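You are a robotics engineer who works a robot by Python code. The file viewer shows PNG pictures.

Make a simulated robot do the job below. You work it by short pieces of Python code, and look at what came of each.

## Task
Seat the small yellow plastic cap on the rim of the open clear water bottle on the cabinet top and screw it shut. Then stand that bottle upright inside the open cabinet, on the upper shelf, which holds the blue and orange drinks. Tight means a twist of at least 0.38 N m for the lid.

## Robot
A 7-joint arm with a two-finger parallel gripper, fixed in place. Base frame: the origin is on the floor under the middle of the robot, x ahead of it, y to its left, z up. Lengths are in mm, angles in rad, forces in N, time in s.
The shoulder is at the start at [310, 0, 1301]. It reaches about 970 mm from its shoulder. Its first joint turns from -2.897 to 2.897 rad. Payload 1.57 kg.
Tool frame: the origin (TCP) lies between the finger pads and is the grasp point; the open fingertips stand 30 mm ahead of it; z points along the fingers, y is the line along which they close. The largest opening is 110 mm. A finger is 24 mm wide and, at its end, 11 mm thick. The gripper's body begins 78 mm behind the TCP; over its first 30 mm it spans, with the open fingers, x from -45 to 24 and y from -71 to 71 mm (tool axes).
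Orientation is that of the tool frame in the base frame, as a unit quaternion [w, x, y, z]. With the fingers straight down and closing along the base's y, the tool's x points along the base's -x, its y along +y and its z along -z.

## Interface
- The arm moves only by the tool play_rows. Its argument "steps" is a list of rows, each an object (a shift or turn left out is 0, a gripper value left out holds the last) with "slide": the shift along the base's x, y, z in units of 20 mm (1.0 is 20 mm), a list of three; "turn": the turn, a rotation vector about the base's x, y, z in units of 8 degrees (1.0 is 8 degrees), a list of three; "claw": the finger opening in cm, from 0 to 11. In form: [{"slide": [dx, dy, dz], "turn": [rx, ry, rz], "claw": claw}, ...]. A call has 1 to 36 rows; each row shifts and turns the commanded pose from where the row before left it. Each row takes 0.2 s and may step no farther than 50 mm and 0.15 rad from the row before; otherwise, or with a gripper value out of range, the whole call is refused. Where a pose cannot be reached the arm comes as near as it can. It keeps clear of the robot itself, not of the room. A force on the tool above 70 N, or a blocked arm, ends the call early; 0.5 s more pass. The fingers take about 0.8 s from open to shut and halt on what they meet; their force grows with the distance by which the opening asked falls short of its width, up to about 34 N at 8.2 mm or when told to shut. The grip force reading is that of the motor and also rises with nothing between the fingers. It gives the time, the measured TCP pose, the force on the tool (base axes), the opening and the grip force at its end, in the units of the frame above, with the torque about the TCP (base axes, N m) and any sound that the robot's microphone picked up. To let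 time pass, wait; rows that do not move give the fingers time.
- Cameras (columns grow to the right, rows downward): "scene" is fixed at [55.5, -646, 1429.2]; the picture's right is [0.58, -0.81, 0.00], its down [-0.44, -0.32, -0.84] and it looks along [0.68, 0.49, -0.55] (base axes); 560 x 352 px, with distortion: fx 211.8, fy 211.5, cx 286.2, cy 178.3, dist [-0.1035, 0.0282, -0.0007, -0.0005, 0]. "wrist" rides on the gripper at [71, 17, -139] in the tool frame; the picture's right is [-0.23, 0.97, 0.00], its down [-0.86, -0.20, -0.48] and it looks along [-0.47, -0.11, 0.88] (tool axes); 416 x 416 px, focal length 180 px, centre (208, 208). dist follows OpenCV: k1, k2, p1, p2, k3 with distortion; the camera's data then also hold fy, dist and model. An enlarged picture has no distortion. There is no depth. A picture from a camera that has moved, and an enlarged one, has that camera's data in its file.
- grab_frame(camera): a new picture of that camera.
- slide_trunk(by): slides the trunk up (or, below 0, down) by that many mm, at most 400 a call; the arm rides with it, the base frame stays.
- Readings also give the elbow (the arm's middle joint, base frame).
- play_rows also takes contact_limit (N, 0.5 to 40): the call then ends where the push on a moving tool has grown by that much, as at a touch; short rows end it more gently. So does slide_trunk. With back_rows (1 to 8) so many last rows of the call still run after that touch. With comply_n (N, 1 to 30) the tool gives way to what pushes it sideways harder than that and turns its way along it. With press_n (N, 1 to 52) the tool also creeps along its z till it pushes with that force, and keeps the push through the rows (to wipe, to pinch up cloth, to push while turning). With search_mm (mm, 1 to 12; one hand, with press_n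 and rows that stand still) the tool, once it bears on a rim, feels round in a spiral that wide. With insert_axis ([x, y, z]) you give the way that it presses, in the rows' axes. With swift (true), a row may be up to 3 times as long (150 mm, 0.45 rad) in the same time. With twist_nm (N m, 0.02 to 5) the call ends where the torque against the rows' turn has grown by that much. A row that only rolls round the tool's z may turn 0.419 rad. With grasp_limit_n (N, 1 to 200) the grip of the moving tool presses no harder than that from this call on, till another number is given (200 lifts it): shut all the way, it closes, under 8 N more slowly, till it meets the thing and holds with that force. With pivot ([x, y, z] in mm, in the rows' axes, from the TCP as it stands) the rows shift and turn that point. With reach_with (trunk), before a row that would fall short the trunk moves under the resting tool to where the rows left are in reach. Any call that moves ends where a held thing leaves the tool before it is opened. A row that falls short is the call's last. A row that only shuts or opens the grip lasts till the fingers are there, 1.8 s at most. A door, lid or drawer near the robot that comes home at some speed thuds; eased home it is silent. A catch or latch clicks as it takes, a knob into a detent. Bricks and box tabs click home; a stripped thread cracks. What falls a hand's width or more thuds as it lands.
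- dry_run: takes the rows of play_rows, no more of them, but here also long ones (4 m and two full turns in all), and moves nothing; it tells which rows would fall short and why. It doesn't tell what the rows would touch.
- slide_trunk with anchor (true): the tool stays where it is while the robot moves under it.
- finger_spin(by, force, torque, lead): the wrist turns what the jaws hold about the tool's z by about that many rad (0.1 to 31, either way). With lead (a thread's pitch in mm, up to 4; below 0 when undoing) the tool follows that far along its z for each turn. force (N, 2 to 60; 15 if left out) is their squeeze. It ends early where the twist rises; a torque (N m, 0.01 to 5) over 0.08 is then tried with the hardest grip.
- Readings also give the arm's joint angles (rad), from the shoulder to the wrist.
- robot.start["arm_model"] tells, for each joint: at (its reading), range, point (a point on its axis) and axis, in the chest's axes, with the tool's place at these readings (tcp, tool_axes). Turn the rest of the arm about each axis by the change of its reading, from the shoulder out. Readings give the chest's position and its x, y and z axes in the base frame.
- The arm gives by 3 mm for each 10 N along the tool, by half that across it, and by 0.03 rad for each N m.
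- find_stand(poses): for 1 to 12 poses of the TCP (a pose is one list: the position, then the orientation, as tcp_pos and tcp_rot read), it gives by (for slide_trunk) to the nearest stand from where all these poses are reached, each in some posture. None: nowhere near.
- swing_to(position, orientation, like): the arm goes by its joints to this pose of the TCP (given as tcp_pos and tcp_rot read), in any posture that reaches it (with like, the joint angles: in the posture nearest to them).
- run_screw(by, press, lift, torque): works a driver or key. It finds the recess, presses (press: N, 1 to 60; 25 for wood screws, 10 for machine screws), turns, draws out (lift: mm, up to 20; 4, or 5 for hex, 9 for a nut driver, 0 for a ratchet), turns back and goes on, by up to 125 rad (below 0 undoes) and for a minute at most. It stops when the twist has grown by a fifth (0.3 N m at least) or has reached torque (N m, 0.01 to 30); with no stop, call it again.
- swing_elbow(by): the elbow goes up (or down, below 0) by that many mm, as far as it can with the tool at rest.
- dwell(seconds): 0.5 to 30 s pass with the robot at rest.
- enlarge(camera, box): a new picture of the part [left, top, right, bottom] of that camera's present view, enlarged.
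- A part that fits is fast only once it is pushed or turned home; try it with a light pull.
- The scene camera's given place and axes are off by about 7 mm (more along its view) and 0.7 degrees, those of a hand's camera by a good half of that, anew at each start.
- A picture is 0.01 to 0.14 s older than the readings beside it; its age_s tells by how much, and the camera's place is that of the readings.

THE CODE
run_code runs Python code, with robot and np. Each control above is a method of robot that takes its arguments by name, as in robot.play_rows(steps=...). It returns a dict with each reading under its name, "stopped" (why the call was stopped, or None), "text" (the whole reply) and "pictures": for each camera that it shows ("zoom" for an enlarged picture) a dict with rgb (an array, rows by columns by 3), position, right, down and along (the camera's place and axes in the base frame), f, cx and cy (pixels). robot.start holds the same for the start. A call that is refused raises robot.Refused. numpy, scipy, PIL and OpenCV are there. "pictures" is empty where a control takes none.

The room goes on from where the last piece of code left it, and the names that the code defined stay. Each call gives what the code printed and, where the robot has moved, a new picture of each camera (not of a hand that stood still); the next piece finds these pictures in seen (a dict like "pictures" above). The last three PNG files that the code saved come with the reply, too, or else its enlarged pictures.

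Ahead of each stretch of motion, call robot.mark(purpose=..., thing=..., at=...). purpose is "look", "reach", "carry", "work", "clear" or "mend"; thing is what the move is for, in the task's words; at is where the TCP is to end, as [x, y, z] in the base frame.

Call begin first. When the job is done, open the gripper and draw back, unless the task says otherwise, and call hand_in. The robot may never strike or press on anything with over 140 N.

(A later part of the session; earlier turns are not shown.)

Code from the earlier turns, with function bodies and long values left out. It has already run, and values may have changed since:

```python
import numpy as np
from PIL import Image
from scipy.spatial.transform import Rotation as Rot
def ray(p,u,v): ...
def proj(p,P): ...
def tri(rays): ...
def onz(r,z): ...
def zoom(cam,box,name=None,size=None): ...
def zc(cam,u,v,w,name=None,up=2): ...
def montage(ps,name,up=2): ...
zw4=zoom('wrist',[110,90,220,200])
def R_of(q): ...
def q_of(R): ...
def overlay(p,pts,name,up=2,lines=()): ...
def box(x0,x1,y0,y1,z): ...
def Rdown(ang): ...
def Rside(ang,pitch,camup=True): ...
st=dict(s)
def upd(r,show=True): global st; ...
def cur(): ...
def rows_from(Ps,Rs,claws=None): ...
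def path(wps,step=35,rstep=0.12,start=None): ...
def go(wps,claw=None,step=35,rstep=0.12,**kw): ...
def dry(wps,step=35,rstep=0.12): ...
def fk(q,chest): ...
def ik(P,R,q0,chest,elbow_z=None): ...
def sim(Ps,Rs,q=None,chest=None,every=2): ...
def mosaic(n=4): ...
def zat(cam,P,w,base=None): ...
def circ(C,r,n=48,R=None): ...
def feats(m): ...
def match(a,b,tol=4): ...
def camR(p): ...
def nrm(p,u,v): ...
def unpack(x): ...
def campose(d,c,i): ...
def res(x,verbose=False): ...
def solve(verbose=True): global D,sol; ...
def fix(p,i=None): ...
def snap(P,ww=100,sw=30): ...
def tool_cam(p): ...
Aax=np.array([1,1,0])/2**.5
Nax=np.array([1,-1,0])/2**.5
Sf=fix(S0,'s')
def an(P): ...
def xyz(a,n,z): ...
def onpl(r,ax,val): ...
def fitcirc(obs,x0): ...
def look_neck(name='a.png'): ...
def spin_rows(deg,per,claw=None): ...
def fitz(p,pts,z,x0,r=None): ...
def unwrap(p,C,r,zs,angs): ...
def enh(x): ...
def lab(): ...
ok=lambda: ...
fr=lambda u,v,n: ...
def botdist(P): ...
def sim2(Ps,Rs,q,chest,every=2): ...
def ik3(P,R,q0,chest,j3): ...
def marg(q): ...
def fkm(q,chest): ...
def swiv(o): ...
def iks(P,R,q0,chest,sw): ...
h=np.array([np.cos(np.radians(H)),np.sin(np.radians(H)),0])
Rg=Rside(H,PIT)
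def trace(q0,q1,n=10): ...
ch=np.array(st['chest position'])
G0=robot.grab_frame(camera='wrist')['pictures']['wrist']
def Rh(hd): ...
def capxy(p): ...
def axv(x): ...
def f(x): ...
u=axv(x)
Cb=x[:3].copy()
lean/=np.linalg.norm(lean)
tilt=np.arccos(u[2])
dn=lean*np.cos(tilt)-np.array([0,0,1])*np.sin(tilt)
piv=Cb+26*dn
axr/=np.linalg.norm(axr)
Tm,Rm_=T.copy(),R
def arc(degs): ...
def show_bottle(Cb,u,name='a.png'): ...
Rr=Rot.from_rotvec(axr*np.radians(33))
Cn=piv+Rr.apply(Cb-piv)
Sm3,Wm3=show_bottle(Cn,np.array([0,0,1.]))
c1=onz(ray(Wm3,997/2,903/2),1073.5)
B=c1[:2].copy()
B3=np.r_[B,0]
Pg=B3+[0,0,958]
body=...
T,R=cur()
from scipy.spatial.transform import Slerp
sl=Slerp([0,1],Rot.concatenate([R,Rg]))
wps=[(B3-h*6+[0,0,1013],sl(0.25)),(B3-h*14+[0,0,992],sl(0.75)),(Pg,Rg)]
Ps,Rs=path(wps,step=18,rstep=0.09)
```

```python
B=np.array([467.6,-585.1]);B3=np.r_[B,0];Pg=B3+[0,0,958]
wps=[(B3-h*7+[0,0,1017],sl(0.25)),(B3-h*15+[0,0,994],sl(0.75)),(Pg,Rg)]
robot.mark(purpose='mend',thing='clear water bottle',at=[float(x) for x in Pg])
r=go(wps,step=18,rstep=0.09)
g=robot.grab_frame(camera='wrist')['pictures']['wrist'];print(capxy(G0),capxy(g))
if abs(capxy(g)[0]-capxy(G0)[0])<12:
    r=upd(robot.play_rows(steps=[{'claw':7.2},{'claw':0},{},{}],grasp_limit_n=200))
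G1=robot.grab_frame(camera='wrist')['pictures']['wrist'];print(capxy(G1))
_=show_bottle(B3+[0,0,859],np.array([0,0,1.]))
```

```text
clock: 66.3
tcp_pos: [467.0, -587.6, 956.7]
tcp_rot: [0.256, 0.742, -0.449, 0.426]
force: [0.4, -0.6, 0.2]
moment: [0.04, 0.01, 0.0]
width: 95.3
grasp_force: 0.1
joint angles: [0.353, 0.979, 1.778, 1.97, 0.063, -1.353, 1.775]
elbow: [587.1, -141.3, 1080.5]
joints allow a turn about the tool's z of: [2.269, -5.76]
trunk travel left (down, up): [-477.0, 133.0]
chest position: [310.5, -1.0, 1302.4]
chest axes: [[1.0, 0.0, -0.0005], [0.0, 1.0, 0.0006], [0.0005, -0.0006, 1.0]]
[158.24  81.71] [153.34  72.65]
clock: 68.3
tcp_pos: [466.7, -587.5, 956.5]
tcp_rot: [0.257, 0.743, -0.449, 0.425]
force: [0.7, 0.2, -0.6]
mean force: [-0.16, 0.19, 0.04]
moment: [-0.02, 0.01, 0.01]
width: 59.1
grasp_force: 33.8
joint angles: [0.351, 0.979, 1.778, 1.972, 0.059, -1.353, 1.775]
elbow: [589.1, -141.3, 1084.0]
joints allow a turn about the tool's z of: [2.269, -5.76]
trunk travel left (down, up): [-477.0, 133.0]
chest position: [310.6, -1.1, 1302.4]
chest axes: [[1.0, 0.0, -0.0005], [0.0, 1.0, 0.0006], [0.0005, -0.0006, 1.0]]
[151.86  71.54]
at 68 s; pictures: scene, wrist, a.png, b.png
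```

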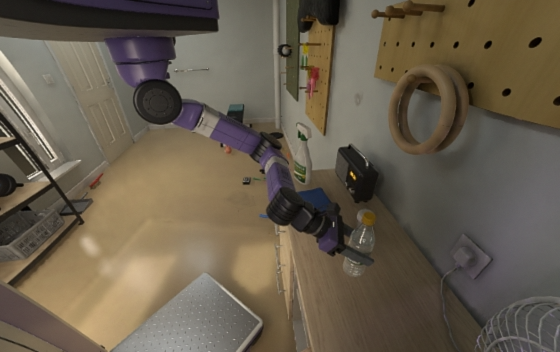

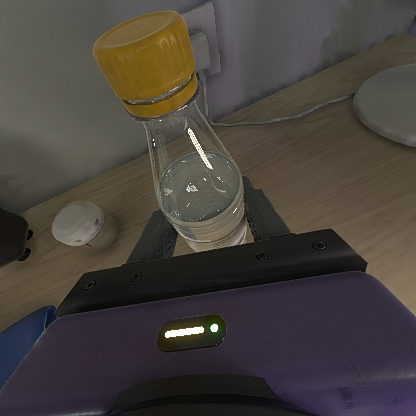

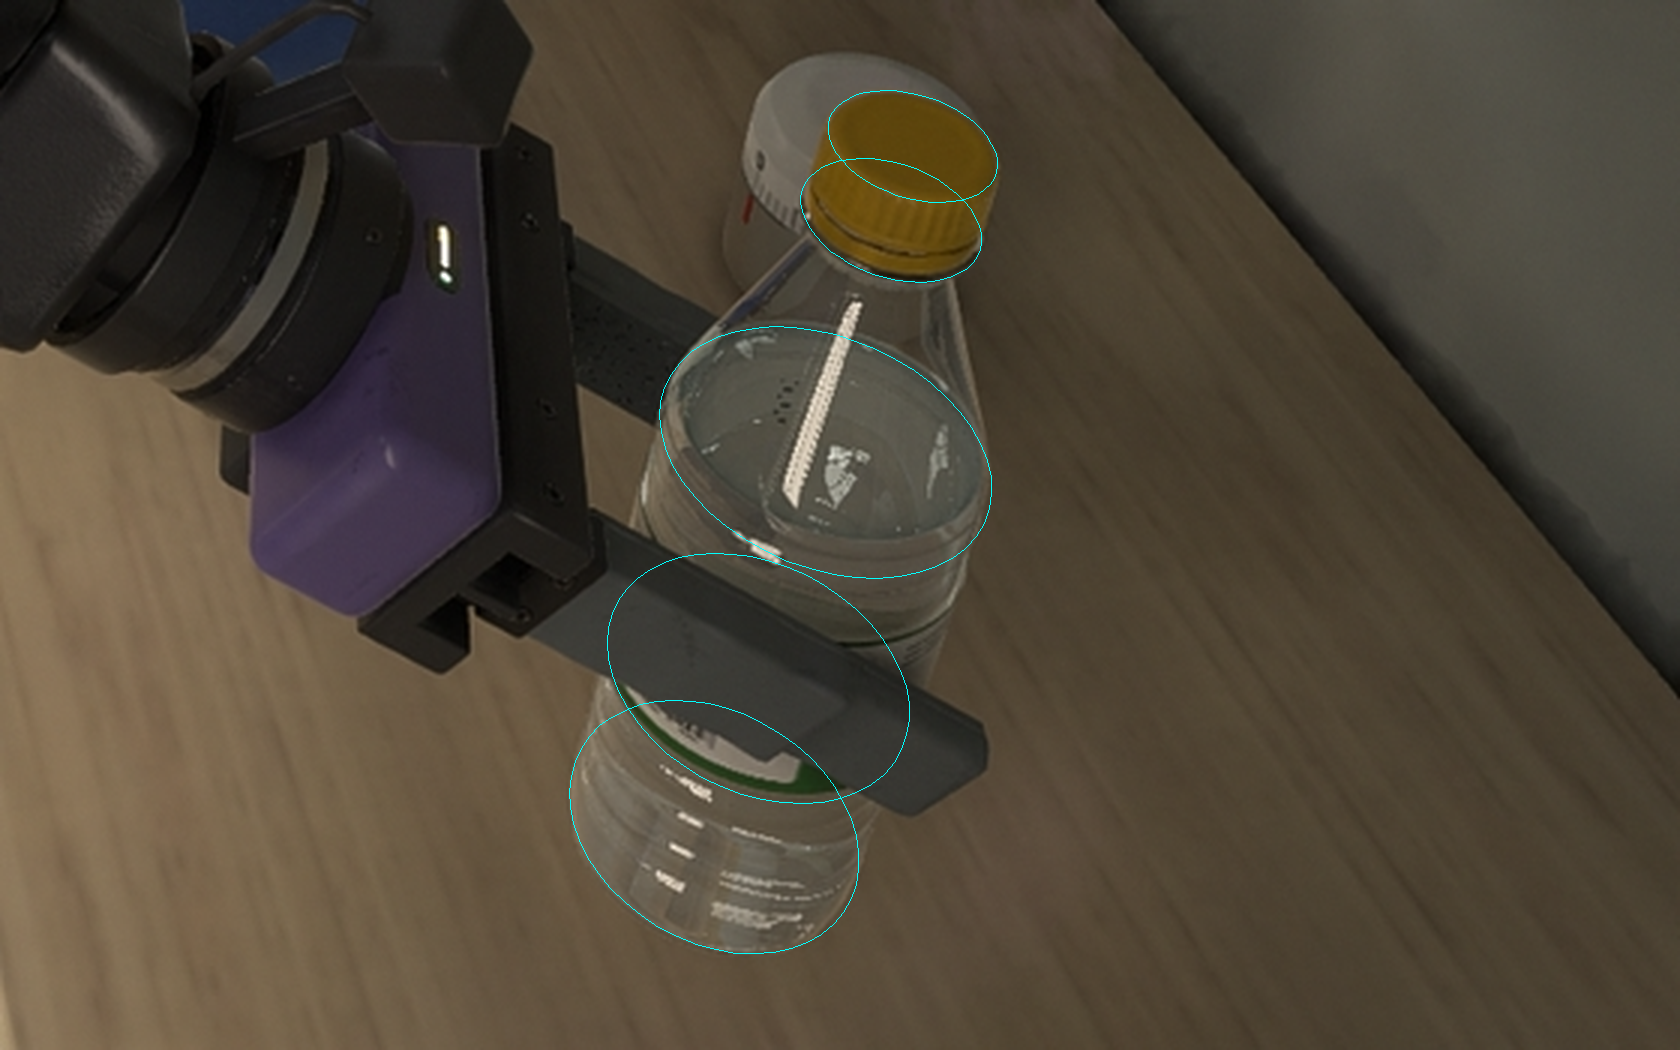

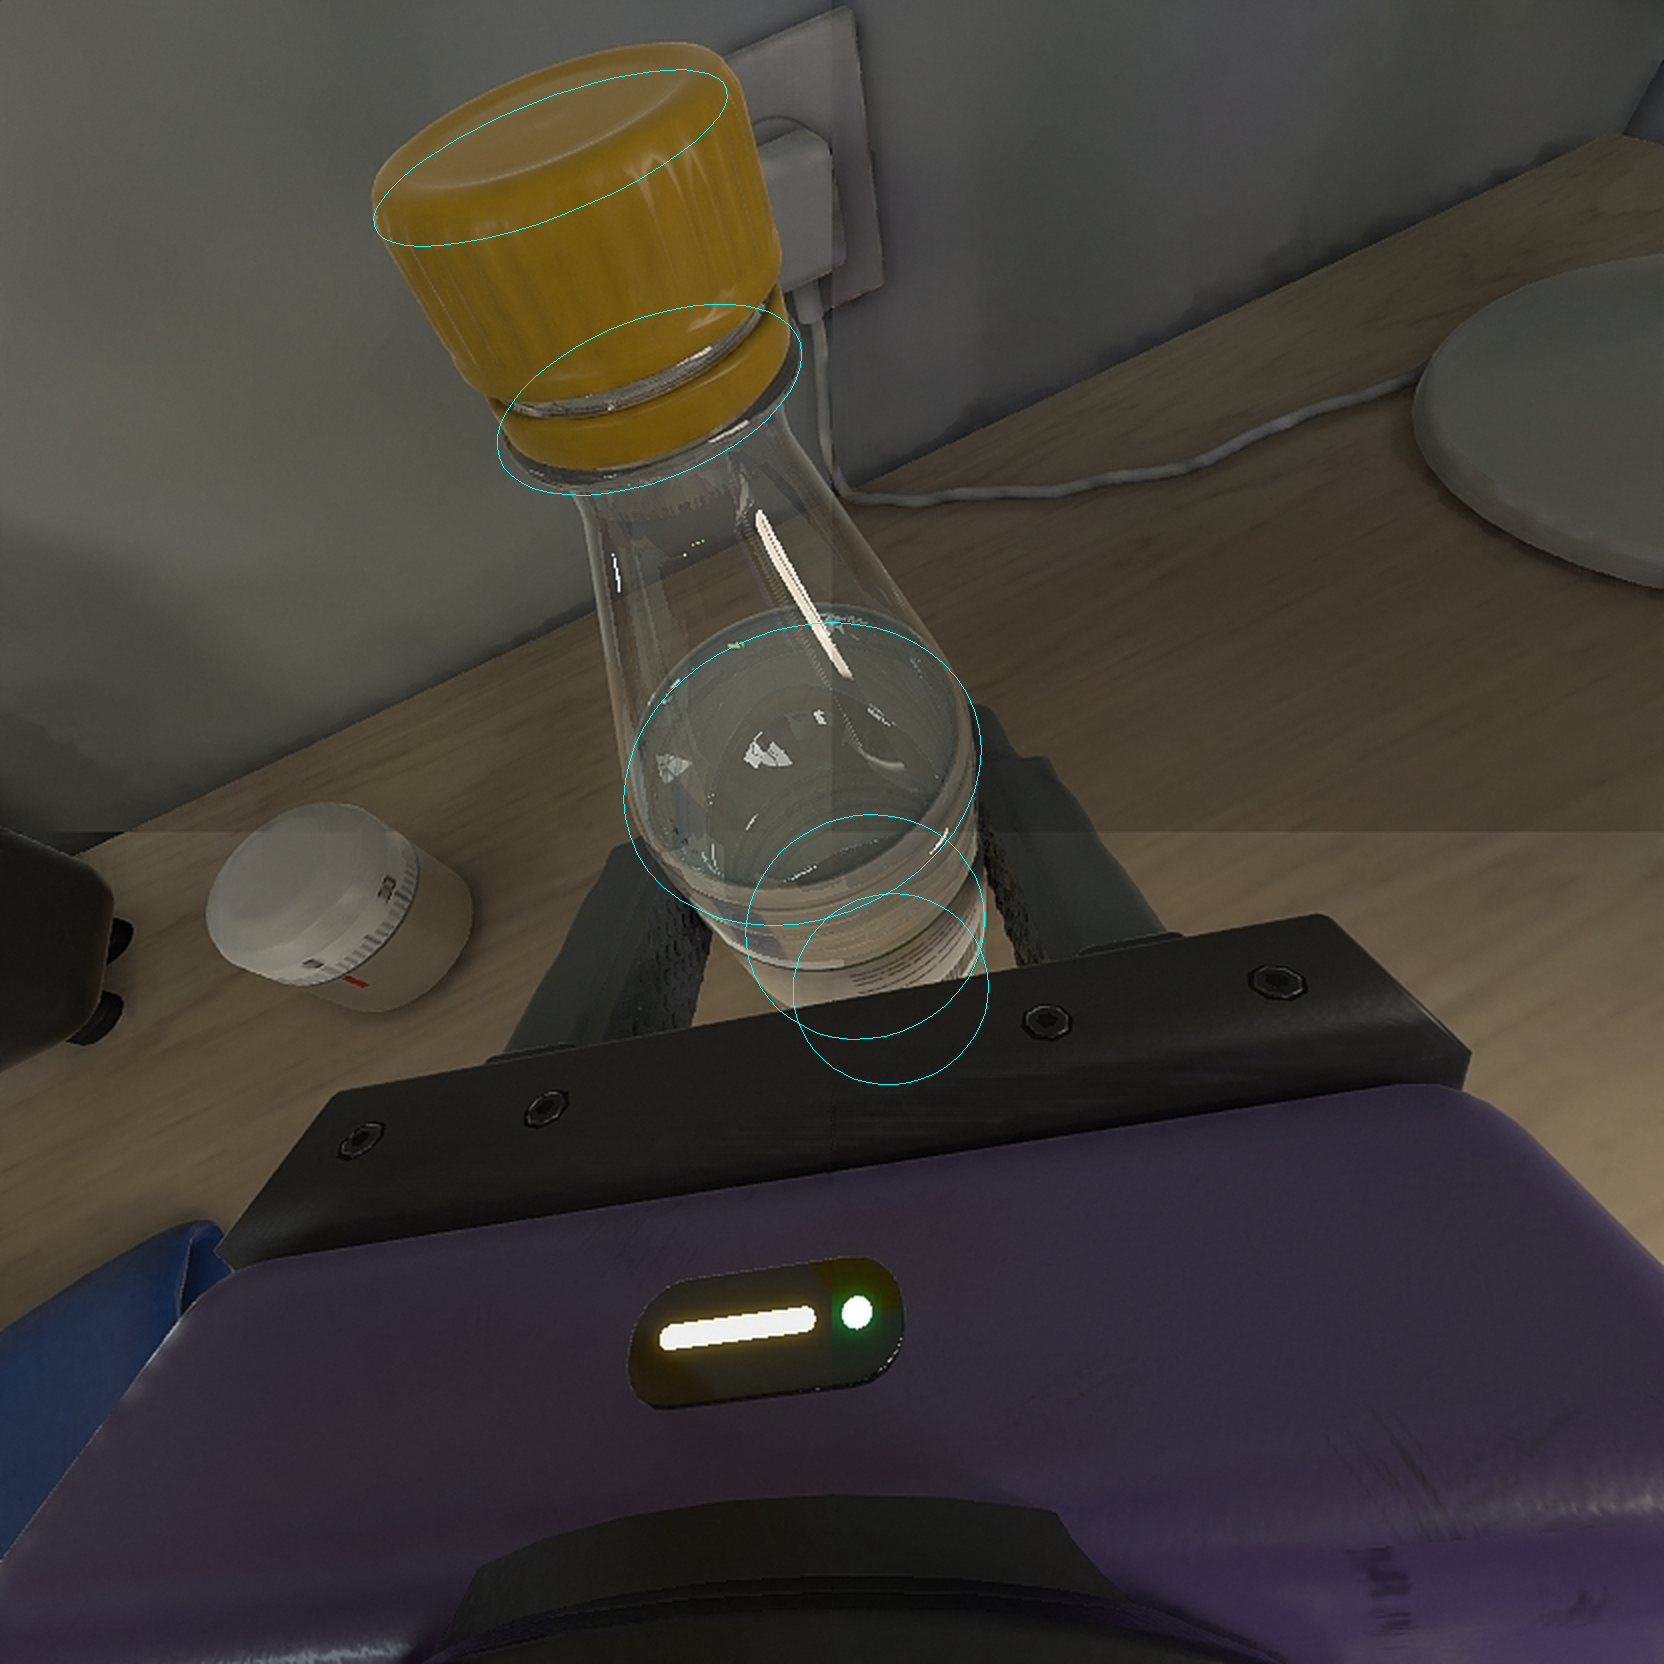

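```python
Tg,Rgm=cur();GH=Tg[2]-859
robot.mark(purpose='carry',thing='clear water bottle',at=[float(x) for x in xyz(-80,680,575)])
r=upd(robot.play_rows(steps=[{'slide':[0,0,3/20],'claw':0},{'slide':[0,0,7/20],'claw':0},{'slide':[0,0,10/20],'claw':0}]))
g=robot.grab_frame(camera='wrist')['pictures']['wrist'];print(capxy(G1),capxy(g))
```

```text
clock: 69.3
tcp_pos: [467.6, -586.4, 977.9]
tcp_rot: [0.256, 0.743, -0.449, 0.425]
force: [0.2, 0.6, -4.4]
moment: [0.01, -0.02, 0.0]
width: 59.1
grasp_force: 34.2
joint angles: [0.354, 1.002, 1.751, 2.009, 0.023, -1.388, 1.792]
elbow: [594.7, -144.0, 1091.0]
joints allow a turn about the tool's z of: [2.269, -5.76]
trunk travel left (down, up): [-477.0, 133.0]
chest position: [310.6, -1.2, 1302.4]
chest axes: [[1.0, 0.0, -0.0005], [0.0, 1.0, 0.0007], [0.0005, -0.0007, 1.0]]
[151.86  71.54] [151.54  71.25]
at 69 s; pictures: scene, wrist
```

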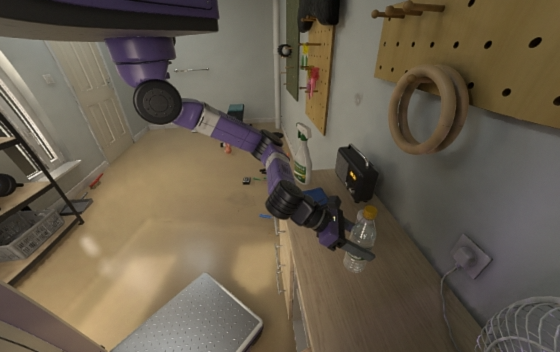

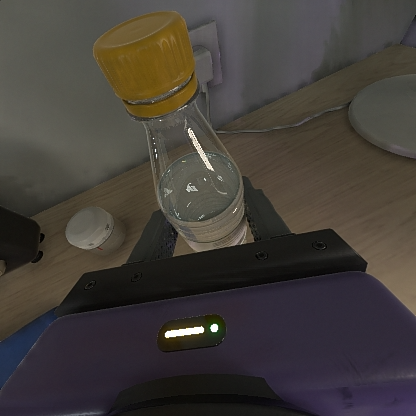

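```python
def held():
    g=robot.grab_frame(camera='wrist')['pictures']['wrist'];d=np.linalg.norm(capxy(G1)-capxy(g));print('cap shift px',d);return d<6 and not st['stopped']
r=go([(xyz(-92,700,988),Rh(-63.5)),(xyz(-102,625,992),Rh(-66))],claw=0,step=26)
if held():
    wps=[(xyz(-110,560,990),Rh(-67)),(xyz(-118,516,960),Rh(-68)),(xyz(-120,510,900),Rh(-68)),(xyz(-120,510,840),Rh(-65)),(xyz(-120,510,730),Rh(-60))]
    if 'every row' in dry(wps,step=28)['text']:
        r=go(wps,claw=0,step=28);held()
        M7=mosaic();Image.fromarray(M7['rgb']).save('a.png');print(an(st['elbow']),an(st['tcp_pos']))
```

```text
clock: 71.5
tcp_pos: [370.2, -515.3, 992.7]
tcp_rot: [0.272, 0.727, -0.473, 0.416]
force: [-0.1, 0.0, -5.3]
moment: [-0.02, -0.03, 0.01]
width: 59.1
grasp_force: 33.6
joint angles: [0.394, 0.942, 1.857, 2.278, 0.129, -1.649, 1.766]
elbow: [574.5, -149.1, 1070.8]
joints allow a turn about the tool's z of: [2.443, -5.76]
trunk travel left (down, up): [-477.0, 133.0]
chest position: [310.5, -1.1, 1302.4]
chest axes: [[1.0, 0.0, -0.0005], [0.0, 1.0, 0.0006], [0.0005, -0.0006, 1.0]]
cap shift px 0.827707698231169
13 rows
every row is in reach
clock: 74.6
tcp_pos: [275.4, -443.8, 728.8]
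tcp_rot: [0.25, 0.749, -0.437, 0.431]
force: [0.8, 0.4, -3.2]
moment: [0.05, -0.03, 0.01]
width: 59.1
grasp_force: 33.6
joint angles: [0.55, 0.593, 2.244, 1.677, 0.56, -1.55, 1.281]
elbow: [457.2, -122.9, 974.3]
joints allow a turn about the tool's z of: [2.443, -4.538]
trunk travel left (down, up): [-477.0, 133.0]
chest position: [310.3, -0.9, 1302.1]
chest axes: [[1.0, 0.0, -0.0003], [0.0, 1.0, 0.0005], [0.0003, -0.0005, 1.0]]
cap shift px 3.197826383695781
[236.39 410.19 974.3 ] [-119.08  508.55  728.8 ]
at 75 s; pictures: scene, wrist, a.png
```

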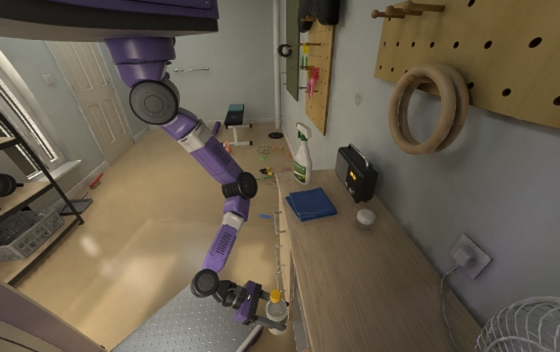

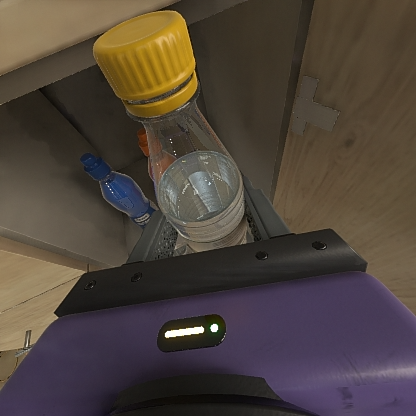

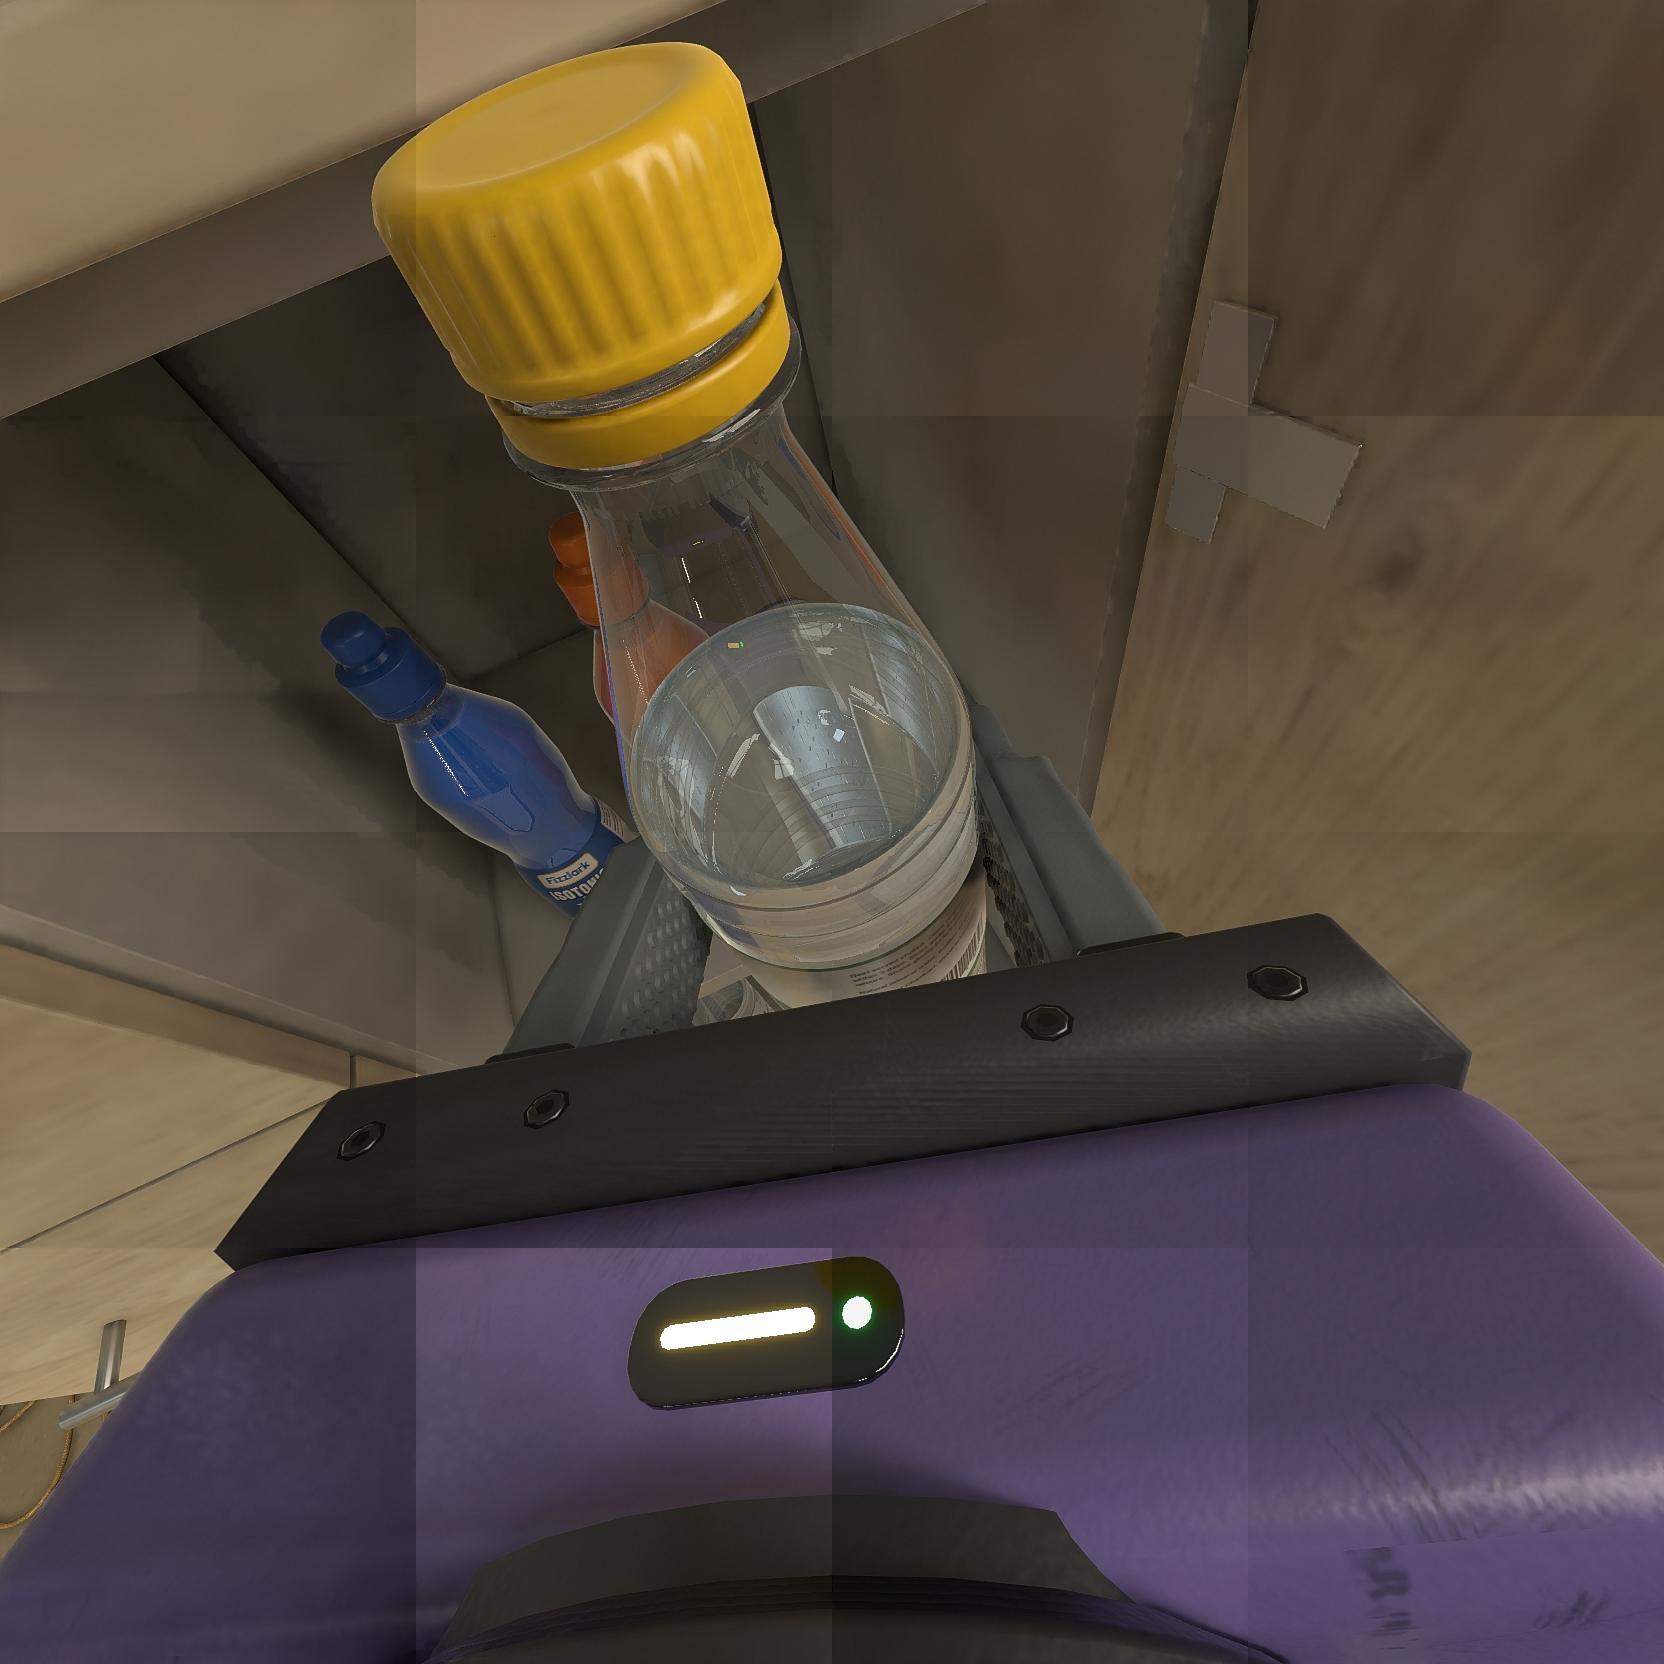

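```python
W7=fix(M7)
for uv in ((495,900),(515,1020),(478,675)): print('shelf/left wall',an(onpl(ray(W7,*uv),Aax,101)))
print('top rail',an(onpl(ray(W7,100,377),Nax,603)))
for n,uv in (('blue',(350,632)),('orange',(575,528))): print(n,[an(onz(ray(W7,*uv),z)).round() for z in (680,700,720)])
q_,e,o=ik(cur()[0],cur()[1],st['joint angles'],np.array(st['chest position']));print([an(x).round() for x in o])
robot.mark(purpose='carry',thing='clear water bottle',at=[float(x) for x in xyz(-130,680,575)])
r=upd(robot.slide_trunk(by=-110));held()
M8=mosaic();W8=fix(M8)
zs_=475
L=[[xyz(-255,n_,zs_),xyz(101,n_,zs_)] for n_ in (616,700,800,960)]+[[xyz(a_,616,zs_),xyz(a_,960,zs_)] for a_ in (-255,-150,-50,101)]
overlay(W8,[],'a.png',1,L)
```

```text
shelf/left wall [101.   744.85 463.66]
shelf/left wall [101.   652.85 461.5 ]
shelf/left wall [ 101.   1019.8   433.59]
top rail [-34.49 603.   820.98]
blue [array([ 32., 743., 680.]), array([ 16., 708., 700.]), array([ -0., 674., 720.])]
orange [array([-77., 746., 680.]), array([-81., 711., 700.]), array([-85., 676., 720.])]
[array([ 219.,  219., 1403.]), array([ 219.,  219., 1303.]), array([ 234.,  281., 1208.]), array([236., 414., 973.]), array([141., 393., 912.]), array([-63., 306., 851.]), array([-79., 364., 816.])]
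clock: 76.5
tcp_pos: [275.9, -443.5, 619.0]
tcp_rot: [0.25, 0.749, -0.437, 0.431]
force: [0.3, 0.5, -4.2]
moment: [-0.02, -0.01, 0.05]
width: 59.1
grasp_force: 33.2
joint angles: [0.543, 0.592, 2.246, 1.679, 0.564, -1.548, 1.285]
elbow: [460.2, -126.6, 864.1]
trunk travel left (down, up): [-367.0, 243.0]
chest position: [310.8, -1.5, 1190.8]
chest axes: [[1.0, 0.0, -0.0003], [0.0, 1.0, 0.0005], [0.0003, -0.0005, 1.0]]
cap shift px 7.638548494888105
at 76 s; pictures: scene, wrist, a.png
```

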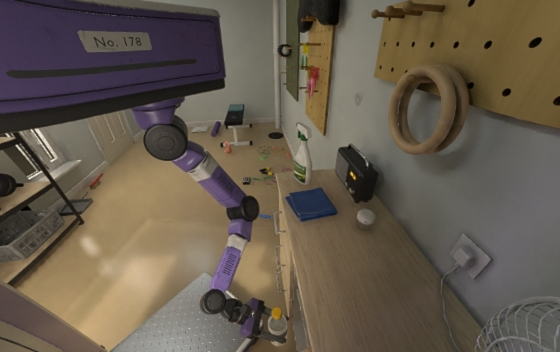

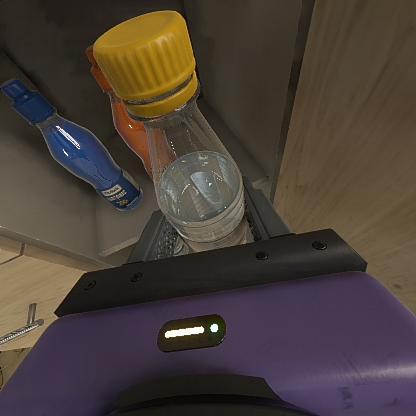

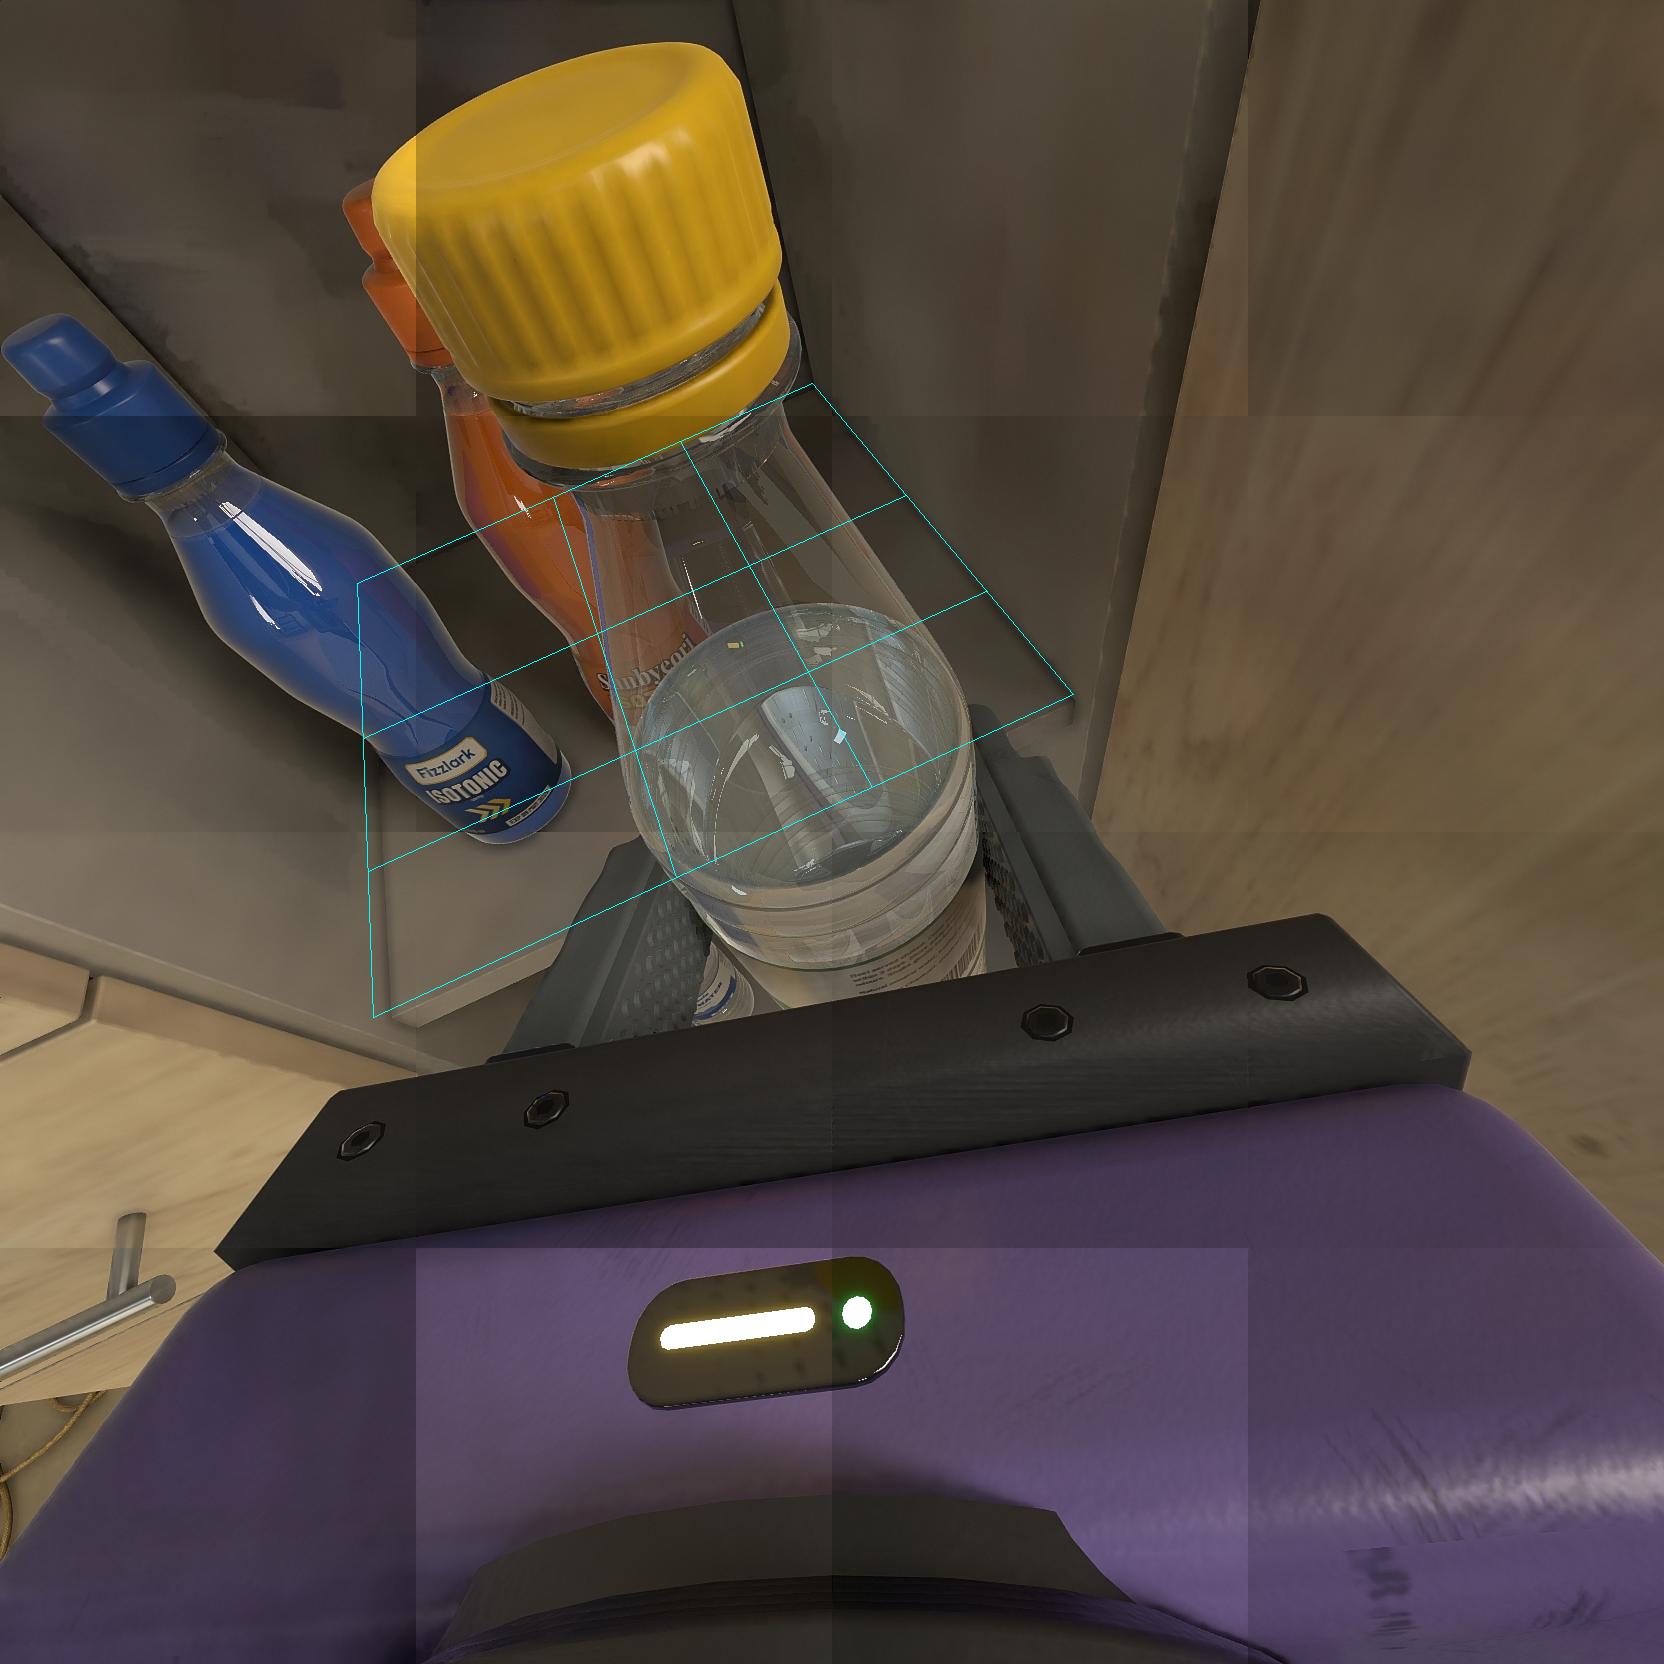

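```python
p=fix(zw4,0)
for n_,(a_,b_) in dict(shelfL=(ray(p,(1518-832)/2,468/2),ray(W8,391,1016)),shelfR=(ray(p,(1031-832)/2,162/2),ray(W8,1073,699)),
  blue=(ray(W7,343,630),ray(W8,42,339)),orange_edge=(ray(W7,554,572),ray(W8,363,279)),orange_top_edge=(ray(W7,550,534),ray(W8,343,205))).items():
    P,e=tri([a_,b_]);print(n_,an(P),e[0])
za=zoom('wrist',[80,30,200,150]);zb=zoom('wrist',[130,110,280,260])
for z_ in (za,zb): z_['T'],z_['R']=cur()
def bott(a_,n_,z0,prof): return [circ(xyz(a_,n_,z0+hh),rr) for hh,rr in prof]
prof=((8,32),(150,33),(205,16),(222,16),(242,11))
L=bott(26,722,467,prof)+bott(-75,722,467,prof)
overlay(W8,[],'a.png',1,L);overlay(W7,[],'b.png',1,L);overlay(fix(zb),[],'c.png',3)
```

```text
shelfL [100.86 618.74 464.68] 1.0267389616296603
shelfR [-256.6   616.97  469.73] 0.5477922396610231
blue [ 22.43 719.91 695.34] 0.044653735492830894
orange_edge [-62.34 720.78 680.75] 0.45295205673535227
orange_top_edge [-69.35 720.48 696.7 ] 0.7007600399349353
at 76 s; pictures: a.png, b.png, c.png
```

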